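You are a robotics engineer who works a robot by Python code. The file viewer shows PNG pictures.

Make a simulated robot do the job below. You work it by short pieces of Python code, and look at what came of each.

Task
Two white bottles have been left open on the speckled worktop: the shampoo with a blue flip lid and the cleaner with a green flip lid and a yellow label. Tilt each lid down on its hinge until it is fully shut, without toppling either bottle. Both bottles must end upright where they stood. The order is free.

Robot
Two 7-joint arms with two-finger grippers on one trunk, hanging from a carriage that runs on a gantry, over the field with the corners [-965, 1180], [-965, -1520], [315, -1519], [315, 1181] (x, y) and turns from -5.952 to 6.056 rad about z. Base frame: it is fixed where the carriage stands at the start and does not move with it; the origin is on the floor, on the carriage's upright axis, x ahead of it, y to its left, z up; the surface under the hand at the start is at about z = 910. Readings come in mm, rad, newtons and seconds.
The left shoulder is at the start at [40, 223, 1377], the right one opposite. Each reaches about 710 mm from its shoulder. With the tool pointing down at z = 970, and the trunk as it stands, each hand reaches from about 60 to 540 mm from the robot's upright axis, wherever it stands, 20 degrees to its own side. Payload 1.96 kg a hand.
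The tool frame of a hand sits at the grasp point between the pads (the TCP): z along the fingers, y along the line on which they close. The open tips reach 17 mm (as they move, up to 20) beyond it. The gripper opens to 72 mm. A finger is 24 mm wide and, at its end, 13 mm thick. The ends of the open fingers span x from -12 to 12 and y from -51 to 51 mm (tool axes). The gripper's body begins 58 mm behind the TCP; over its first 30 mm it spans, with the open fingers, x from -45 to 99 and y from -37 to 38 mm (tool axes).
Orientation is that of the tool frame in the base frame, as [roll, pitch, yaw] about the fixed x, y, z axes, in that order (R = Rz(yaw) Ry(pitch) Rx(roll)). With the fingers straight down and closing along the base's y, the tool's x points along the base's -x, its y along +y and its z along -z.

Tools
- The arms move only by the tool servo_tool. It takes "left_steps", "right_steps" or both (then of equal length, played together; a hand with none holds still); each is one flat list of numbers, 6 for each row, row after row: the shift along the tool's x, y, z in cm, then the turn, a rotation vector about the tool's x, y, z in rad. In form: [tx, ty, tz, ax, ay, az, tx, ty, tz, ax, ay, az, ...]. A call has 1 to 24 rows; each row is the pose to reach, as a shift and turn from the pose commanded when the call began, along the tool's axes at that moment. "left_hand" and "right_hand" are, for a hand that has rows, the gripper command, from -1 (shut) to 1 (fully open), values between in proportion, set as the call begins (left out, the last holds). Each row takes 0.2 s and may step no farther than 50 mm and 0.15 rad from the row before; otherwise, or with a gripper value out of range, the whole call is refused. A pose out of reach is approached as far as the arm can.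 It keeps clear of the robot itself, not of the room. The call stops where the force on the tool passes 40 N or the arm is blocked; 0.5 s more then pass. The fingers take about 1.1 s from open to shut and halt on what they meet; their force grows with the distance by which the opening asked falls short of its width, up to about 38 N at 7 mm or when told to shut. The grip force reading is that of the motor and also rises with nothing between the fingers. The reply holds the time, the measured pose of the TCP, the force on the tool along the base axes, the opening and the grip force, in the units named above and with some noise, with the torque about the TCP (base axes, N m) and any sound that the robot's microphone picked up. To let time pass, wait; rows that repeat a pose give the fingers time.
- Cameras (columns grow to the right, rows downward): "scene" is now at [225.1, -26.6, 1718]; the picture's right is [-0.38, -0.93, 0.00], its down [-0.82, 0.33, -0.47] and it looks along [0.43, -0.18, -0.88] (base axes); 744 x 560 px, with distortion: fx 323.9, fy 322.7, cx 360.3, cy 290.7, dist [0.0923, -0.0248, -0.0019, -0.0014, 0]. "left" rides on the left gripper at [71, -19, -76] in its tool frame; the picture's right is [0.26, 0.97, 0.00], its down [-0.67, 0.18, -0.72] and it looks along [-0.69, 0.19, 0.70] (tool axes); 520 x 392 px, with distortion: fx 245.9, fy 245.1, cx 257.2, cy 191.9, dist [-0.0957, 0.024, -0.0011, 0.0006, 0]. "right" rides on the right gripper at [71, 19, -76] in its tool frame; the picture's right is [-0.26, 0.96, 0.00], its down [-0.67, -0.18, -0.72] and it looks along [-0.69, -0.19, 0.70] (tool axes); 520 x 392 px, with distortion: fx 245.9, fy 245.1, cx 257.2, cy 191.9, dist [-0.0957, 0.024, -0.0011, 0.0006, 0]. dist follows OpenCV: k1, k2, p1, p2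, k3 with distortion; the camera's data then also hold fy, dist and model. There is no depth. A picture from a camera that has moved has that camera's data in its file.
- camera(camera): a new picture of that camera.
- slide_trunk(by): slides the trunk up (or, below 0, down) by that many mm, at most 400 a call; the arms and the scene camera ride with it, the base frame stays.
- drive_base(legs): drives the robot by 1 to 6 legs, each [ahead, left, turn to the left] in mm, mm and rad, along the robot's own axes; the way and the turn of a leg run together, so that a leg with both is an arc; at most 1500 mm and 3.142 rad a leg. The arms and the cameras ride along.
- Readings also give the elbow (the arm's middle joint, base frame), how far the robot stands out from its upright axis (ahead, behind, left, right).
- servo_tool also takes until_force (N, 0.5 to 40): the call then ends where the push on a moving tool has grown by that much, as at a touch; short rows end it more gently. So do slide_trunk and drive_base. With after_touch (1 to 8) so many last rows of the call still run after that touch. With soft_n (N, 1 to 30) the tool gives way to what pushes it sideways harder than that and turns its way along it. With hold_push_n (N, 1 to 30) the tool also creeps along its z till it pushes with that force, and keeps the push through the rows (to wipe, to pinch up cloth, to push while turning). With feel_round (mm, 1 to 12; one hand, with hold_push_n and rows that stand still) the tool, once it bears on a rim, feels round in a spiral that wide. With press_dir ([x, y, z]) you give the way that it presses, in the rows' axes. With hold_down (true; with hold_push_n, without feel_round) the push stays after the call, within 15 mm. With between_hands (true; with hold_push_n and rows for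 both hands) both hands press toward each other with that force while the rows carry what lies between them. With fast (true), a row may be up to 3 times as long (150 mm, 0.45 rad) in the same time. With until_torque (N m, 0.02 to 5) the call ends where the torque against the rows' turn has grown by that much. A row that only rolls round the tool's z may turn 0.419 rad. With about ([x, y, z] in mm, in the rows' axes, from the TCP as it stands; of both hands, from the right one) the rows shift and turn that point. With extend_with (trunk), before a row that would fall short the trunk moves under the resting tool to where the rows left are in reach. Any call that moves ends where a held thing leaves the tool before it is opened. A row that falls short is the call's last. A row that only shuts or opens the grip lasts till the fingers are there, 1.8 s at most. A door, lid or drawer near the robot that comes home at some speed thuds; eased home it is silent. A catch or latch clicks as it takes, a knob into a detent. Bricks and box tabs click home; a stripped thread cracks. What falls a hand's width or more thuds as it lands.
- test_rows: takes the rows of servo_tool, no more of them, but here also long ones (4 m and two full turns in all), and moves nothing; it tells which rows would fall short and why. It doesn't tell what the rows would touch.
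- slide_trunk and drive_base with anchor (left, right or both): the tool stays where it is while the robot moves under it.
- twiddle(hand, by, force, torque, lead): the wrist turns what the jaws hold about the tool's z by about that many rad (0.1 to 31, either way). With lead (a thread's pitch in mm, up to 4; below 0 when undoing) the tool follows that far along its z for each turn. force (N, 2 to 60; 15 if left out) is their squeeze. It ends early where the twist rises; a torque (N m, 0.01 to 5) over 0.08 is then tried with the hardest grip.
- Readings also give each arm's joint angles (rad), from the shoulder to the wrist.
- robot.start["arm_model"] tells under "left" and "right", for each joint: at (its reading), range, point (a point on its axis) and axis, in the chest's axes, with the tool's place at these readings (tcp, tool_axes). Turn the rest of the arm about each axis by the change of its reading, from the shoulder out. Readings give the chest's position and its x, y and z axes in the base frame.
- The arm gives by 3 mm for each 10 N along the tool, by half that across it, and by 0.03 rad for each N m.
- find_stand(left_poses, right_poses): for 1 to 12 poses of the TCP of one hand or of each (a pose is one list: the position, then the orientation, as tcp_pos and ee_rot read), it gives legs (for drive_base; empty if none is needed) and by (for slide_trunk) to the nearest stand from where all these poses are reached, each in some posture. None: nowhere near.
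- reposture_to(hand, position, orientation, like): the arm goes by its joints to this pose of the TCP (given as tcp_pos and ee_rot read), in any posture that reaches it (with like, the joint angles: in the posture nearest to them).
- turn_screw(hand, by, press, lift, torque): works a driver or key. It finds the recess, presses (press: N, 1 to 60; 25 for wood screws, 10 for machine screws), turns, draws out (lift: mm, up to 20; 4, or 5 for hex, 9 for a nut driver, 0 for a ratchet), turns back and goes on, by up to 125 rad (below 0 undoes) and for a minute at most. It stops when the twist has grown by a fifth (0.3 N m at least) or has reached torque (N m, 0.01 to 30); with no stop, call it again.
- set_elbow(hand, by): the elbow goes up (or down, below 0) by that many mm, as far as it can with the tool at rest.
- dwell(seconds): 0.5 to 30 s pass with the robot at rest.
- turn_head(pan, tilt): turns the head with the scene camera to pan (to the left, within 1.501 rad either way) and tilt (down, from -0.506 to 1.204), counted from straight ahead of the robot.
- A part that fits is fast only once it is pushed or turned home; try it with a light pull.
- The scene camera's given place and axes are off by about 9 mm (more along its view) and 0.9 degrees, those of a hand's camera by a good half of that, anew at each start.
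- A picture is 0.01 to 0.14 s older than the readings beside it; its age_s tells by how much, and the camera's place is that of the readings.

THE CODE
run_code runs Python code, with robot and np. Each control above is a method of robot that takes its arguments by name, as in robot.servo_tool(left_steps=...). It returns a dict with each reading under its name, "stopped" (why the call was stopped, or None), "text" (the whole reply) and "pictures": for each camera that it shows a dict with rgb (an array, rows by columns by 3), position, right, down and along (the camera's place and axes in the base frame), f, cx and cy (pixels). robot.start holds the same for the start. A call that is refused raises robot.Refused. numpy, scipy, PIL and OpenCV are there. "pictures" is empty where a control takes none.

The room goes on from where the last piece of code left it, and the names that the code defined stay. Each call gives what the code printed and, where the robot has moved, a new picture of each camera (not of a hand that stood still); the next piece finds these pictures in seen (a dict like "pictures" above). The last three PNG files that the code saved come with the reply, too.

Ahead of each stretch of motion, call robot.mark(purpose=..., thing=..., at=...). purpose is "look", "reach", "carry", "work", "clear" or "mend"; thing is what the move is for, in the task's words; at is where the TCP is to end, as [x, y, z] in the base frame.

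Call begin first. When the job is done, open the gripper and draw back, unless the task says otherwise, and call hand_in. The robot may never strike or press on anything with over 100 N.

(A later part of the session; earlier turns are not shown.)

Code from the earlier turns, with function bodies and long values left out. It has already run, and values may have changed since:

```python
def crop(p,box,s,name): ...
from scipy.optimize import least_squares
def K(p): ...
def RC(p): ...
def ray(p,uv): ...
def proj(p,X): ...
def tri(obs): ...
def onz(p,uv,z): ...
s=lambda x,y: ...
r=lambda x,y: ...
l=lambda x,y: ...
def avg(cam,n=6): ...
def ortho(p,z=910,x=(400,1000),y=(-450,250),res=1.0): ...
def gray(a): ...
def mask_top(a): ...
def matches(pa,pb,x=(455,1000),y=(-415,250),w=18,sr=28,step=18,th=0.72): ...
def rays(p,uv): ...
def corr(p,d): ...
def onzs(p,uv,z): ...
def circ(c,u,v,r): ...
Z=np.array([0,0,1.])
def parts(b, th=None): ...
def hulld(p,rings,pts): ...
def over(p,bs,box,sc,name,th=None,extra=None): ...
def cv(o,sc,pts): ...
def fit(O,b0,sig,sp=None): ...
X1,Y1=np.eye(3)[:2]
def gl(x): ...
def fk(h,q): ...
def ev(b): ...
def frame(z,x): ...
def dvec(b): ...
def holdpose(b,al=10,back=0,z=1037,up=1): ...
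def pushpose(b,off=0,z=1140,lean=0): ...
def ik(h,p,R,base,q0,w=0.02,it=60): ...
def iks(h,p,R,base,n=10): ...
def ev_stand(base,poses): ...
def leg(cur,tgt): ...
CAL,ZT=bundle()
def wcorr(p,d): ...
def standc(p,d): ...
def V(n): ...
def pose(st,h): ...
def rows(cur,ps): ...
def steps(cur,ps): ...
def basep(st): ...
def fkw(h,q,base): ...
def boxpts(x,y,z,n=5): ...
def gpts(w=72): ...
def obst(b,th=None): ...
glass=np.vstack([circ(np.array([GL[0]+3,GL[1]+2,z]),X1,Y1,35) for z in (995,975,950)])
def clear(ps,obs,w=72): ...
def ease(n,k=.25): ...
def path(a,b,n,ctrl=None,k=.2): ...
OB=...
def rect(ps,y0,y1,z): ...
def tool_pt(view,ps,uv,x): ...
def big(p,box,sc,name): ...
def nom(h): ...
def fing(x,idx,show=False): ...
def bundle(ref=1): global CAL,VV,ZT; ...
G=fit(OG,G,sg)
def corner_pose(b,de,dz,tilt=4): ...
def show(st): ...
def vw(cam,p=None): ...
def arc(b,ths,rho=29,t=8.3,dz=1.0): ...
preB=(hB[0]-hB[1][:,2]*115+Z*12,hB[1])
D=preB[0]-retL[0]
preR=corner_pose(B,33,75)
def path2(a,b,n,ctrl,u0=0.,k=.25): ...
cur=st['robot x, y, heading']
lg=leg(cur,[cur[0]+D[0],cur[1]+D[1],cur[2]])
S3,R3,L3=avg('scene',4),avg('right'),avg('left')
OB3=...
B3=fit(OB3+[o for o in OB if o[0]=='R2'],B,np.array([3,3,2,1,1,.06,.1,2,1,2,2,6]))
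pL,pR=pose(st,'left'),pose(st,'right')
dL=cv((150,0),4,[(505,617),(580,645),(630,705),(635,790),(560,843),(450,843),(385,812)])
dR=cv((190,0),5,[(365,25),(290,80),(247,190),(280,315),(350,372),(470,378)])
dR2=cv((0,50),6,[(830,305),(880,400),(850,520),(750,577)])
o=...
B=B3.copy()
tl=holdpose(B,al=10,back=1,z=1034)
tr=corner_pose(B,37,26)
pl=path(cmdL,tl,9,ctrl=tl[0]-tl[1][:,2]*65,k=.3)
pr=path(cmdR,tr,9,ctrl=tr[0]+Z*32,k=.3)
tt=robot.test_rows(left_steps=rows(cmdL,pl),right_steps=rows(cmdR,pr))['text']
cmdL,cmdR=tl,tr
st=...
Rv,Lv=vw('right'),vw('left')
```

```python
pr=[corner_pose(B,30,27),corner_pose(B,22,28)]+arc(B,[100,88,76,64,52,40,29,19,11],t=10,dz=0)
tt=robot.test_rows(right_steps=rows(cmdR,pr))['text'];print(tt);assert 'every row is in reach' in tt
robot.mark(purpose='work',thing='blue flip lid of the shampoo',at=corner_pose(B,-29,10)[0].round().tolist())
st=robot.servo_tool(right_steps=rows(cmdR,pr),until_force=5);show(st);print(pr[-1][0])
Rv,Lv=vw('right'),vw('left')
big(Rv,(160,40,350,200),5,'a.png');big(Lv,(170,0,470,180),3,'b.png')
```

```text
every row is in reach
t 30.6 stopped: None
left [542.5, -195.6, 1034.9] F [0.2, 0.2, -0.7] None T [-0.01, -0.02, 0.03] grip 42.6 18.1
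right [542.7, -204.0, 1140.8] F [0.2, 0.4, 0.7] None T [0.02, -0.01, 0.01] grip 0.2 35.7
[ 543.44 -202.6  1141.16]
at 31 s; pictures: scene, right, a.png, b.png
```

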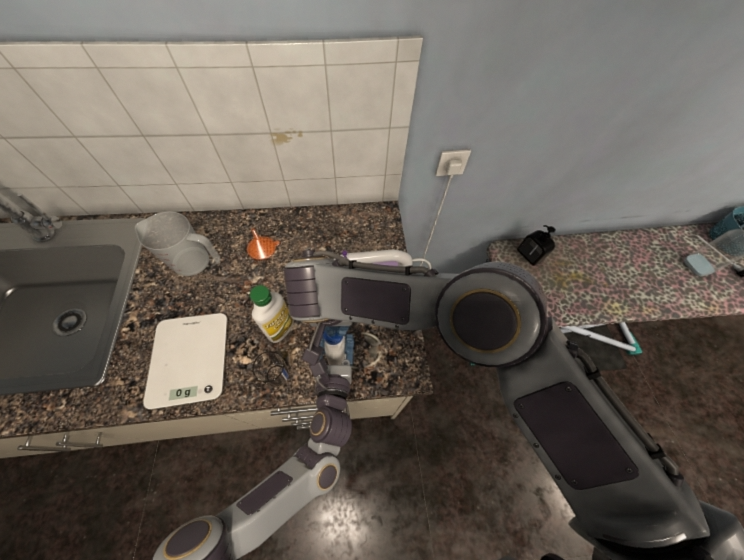

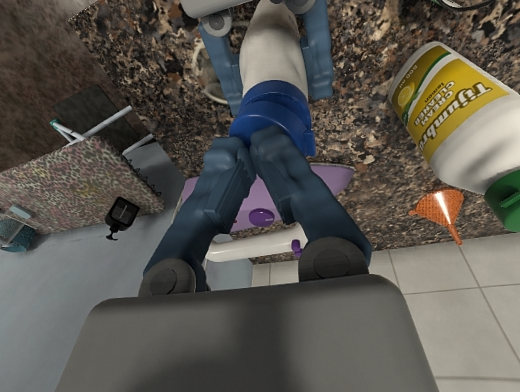

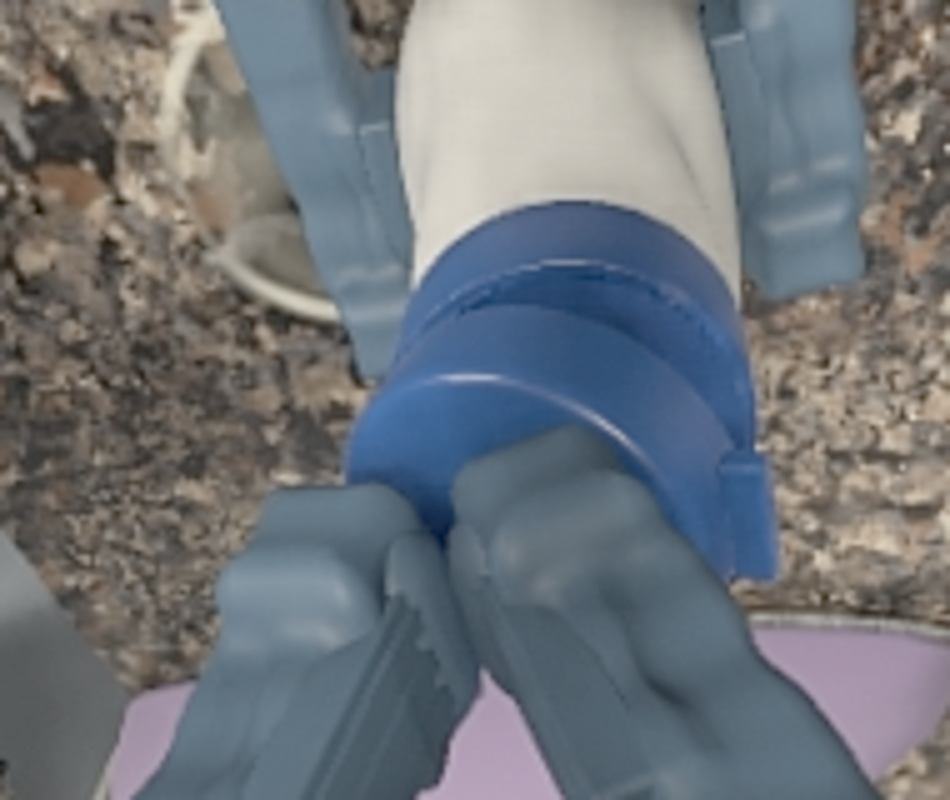

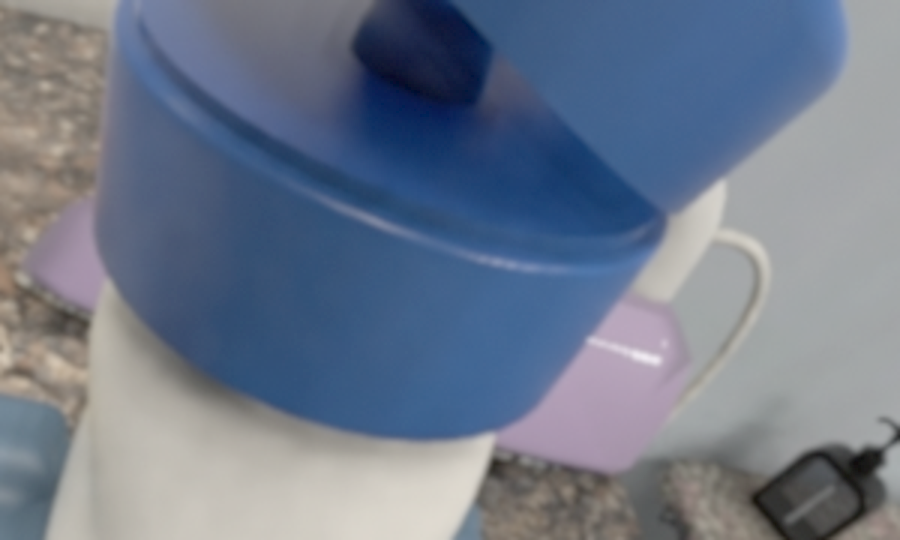

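```python
cmdR=pr[-1]
pr=[(cmdR[0]-Z*d-ev(B)*min(d/2,3),cmdR[1]) for d in (2,4,6,7.5,9,10.5,12,13,14)]
st=robot.servo_tool(right_steps=rows(cmdR,pr),until_force=20);show(st);print(pr[-1][0])
Rv,Lv=vw('right'),vw('left')
big(Rv,(160,40,350,200),5,'a.png');big(Lv,(170,0,470,180),3,'b.png')
```

```text
t 32.9 stopped: None
left [542.9, -195.2, 1035.0] F [-1.1, 1.9, -0.3] None T [-0.15, 0.09, 0.04] grip 42.6 18.2
right [544.6, -199.7, 1131.5] F [-2.5, -1.9, 15.8] None T [0.07, 0.03, 0.03] grip 0.2 36.0
heard : click
>> heard: click
[ 543.71 -199.61 1127.16]
at 33 s; pictures: scene, right, a.png, b.png
```

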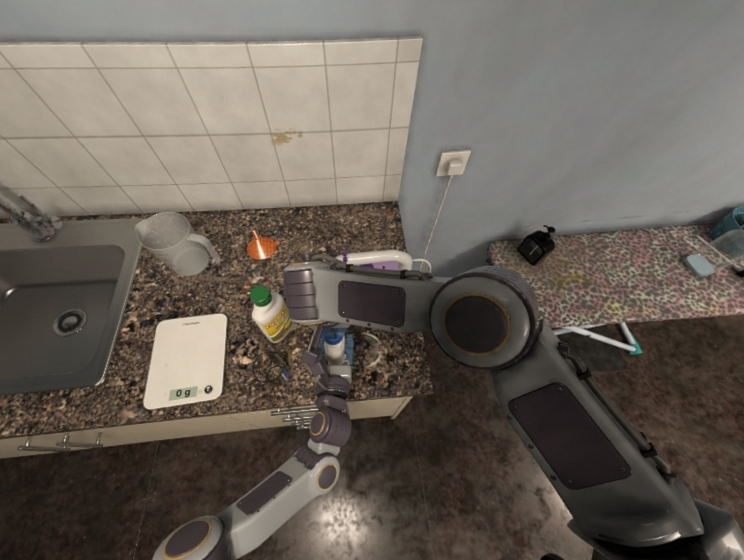

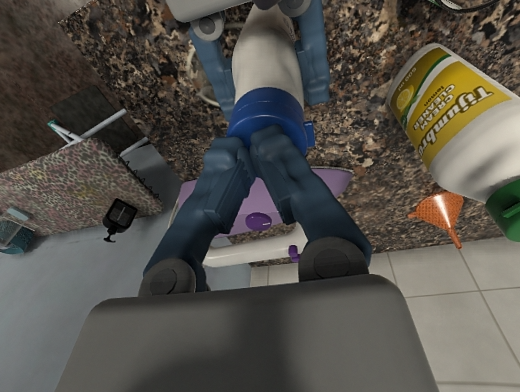

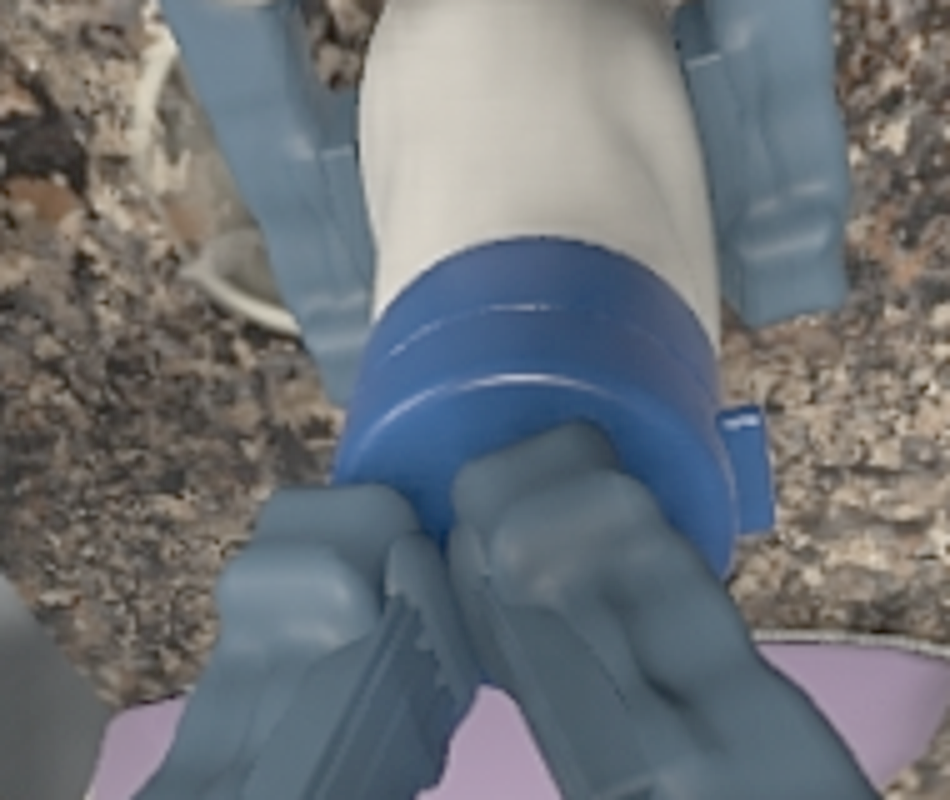

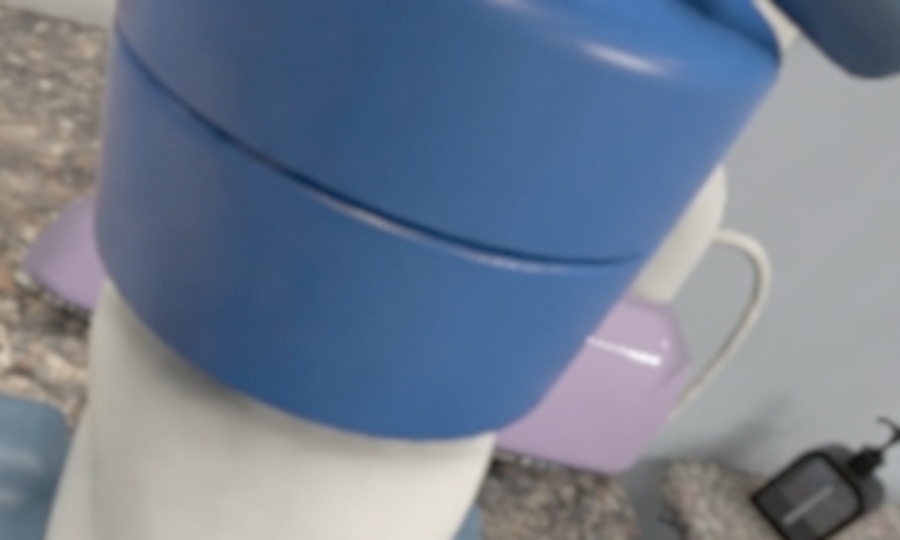

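```python
cmdR=pr[-1]
tr=(cmdR[0]+[-3,-15,75],cmdR[1]);pr=path(cmdR,tr,5,ctrl=cmdR[0]+Z*45,k=.3)
robot.mark(purpose='clear',thing='blue flip lid of the shampoo',at=tr[0].round().tolist())
st=robot.servo_tool(right_steps=rows(cmdR,pr));show(st);cmdR=tr
Lv=vw('left');big(Lv,(170,0,470,180),3,'b.png')
tl=(cmdL[0]-cmdL[1][:,2]*125+Z*15,cmdL[1]);tr=(cmdR[0]+[-35,-70,55],cmdR[1])
pl=[cmdL]*4+path(cmdL,tl,8,ctrl=cmdL[0]-cmdL[1][:,2]*70,k=.3);pr=path(cmdR,tr,12,k=.3)
print(clear(pl,obst(B,0.)).round(),robot.test_rows(left_steps=rows(cmdL,pl),right_steps=rows(cmdR,pr))['text'])
```

```text
t 34.5 stopped: None
left [542.5, -195.5, 1034.9] F [0.1, -0.2, 0.1] None T [0.01, -0.01, 0.0] grip 42.6 18.2
right [541.2, -215.6, 1201.9] F [0.7, -0.7, 0.5] None T [0.02, 0.0, 0.0] grip 0.2 36.0
[14. 14. 14. 14. 14. 14. 16. 25. 40. 57. 70. 75.] every row is in reach
at 34 s; pictures: scene, right, b.png
```

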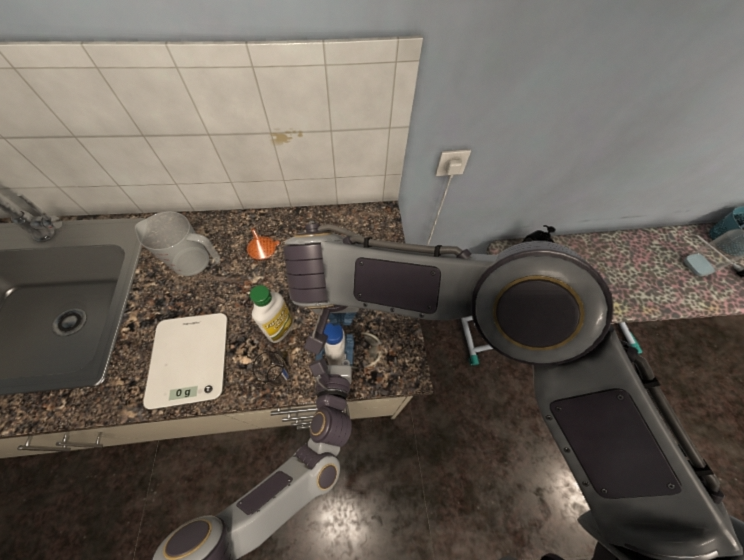

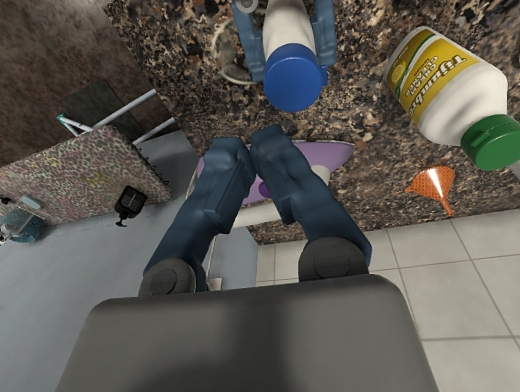

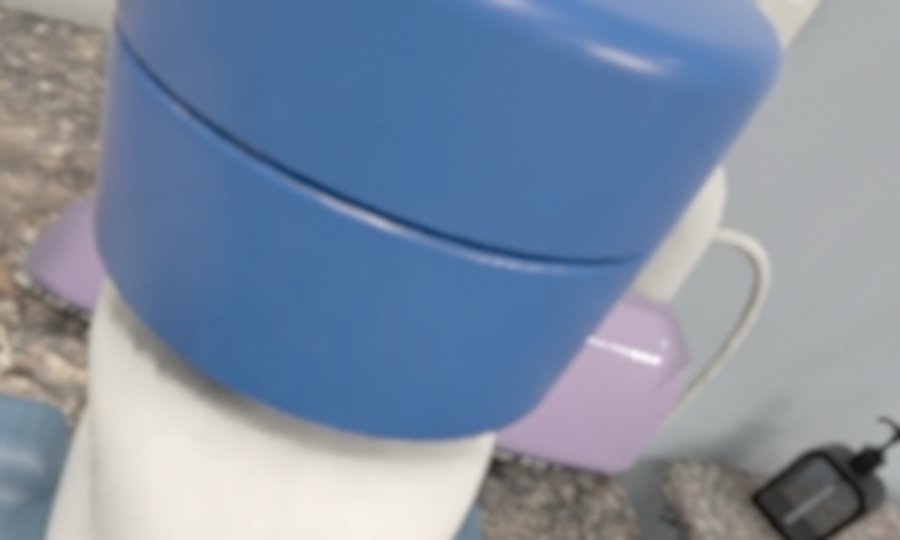

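```python
robot.mark(purpose='clear',thing='shampoo bottle',at=tl[0].round().tolist())
st=robot.servo_tool(left_steps=rows(cmdL,pl),right_steps=rows(cmdR,pr),left_hand=1,right_hand=1);show(st)
Sv,Rv,Lv=vw('scene'),vw('right'),vw('left')
over(Sv,[G,B],(230,270,400,395),6,'a.png',th=0.);over(Rv,[G,B],(260,0,520,220),4,'b.png',th=0.);over(Lv,[B],(150,0,380,250),4,'c.png',th=0.)
```

```text
t 37.5 stopped: None
left [421.0, -184.2, 1071.9] F [0.0, -0.1, 0.2] None T [0.0, 0.0, 0.01] grip 71.7 0.1
right [504.2, -285.8, 1255.8] F [0.2, 1.0, 0.0] None T [0.01, 0.01, -0.01] grip 71.8 0.1
at 37 s; pictures: scene, right, left, a.png, b.png, c.png
```

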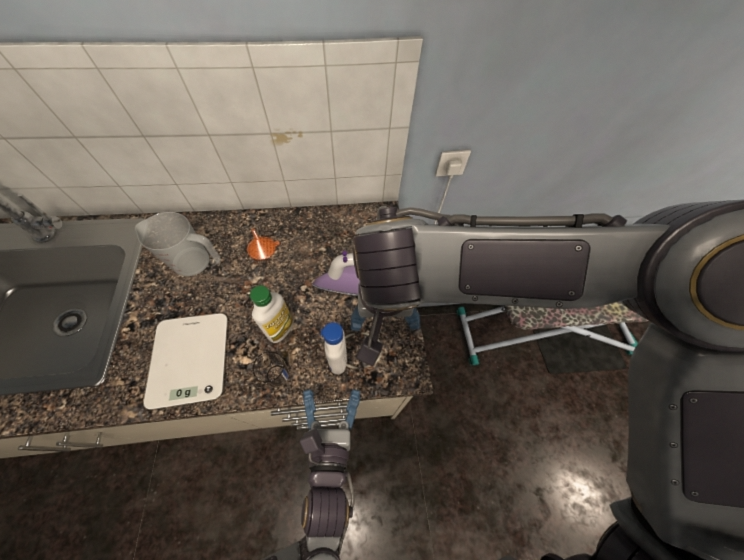

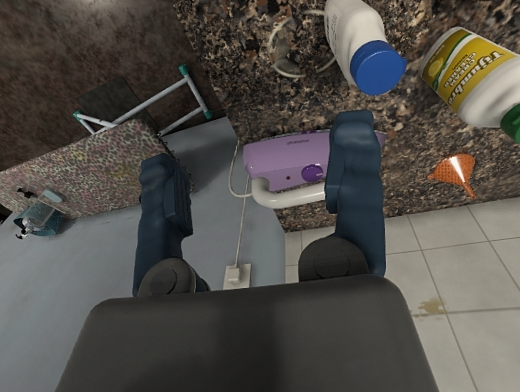

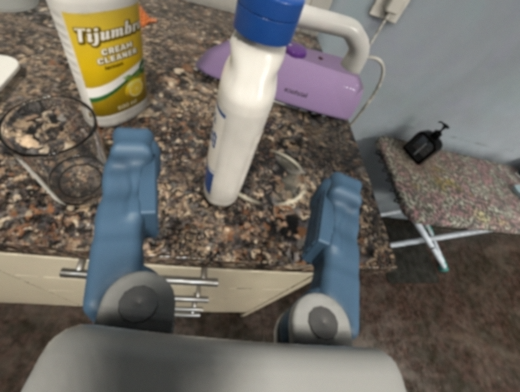

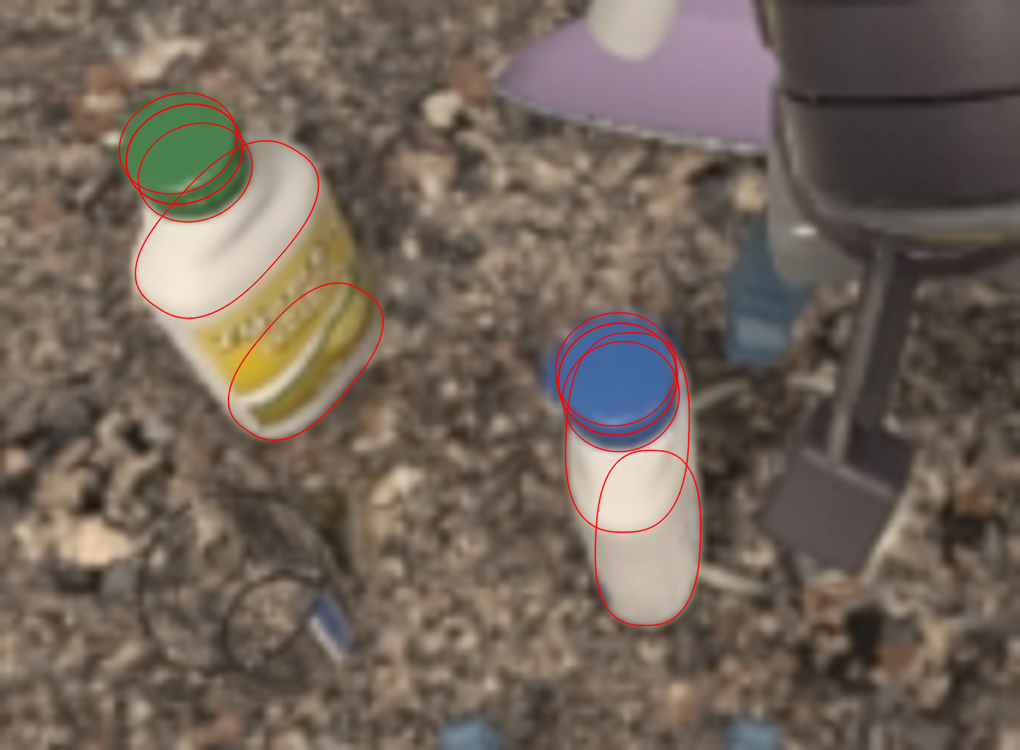

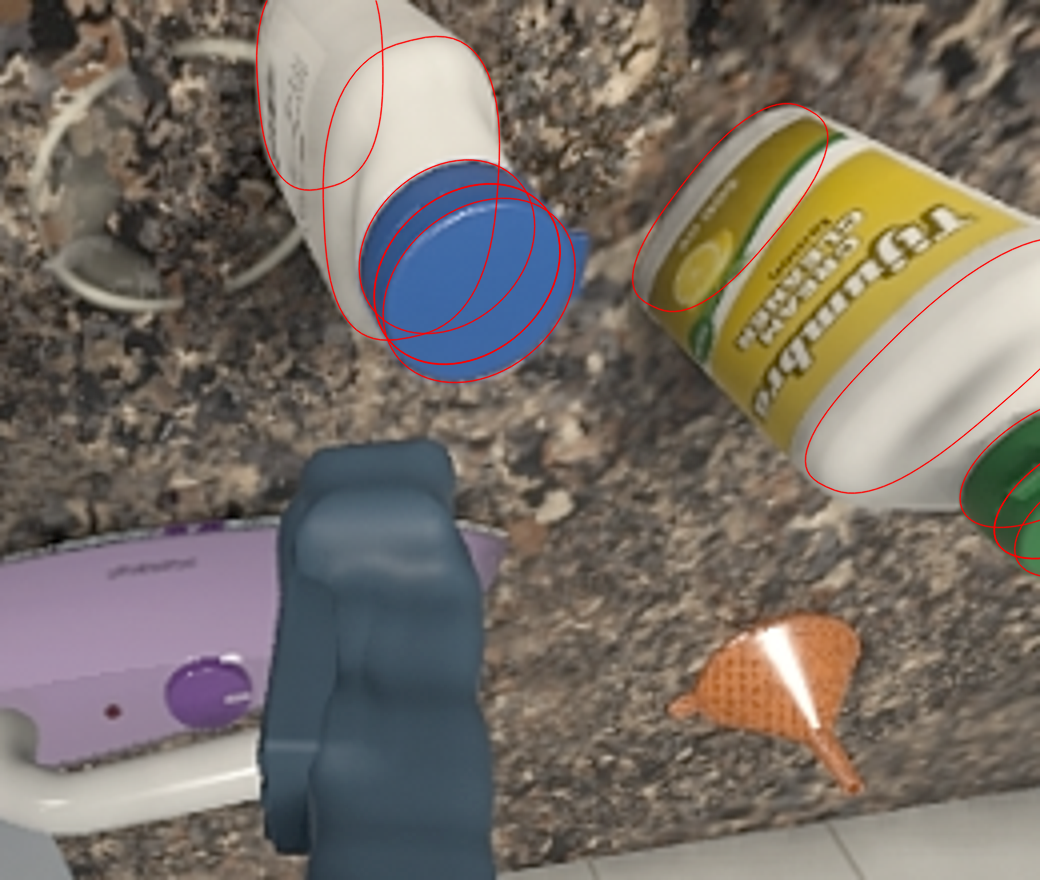

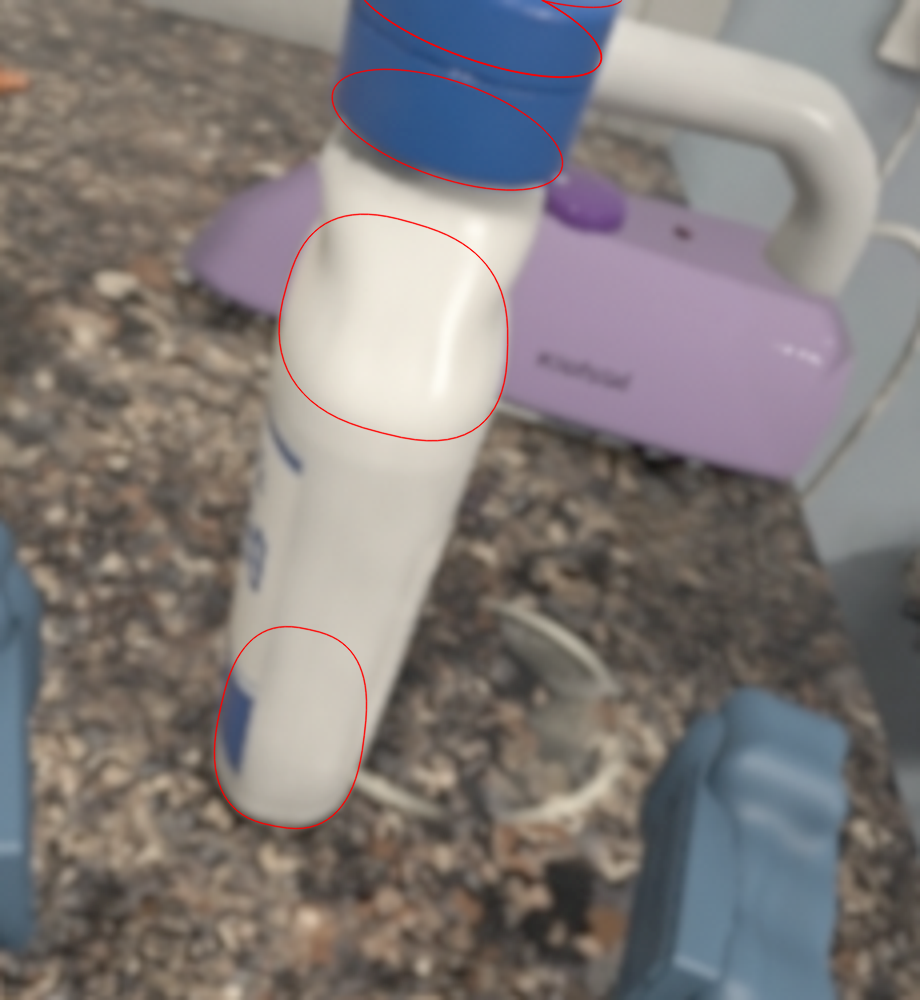

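Request:
hand_in()

```text
Handed in.
```

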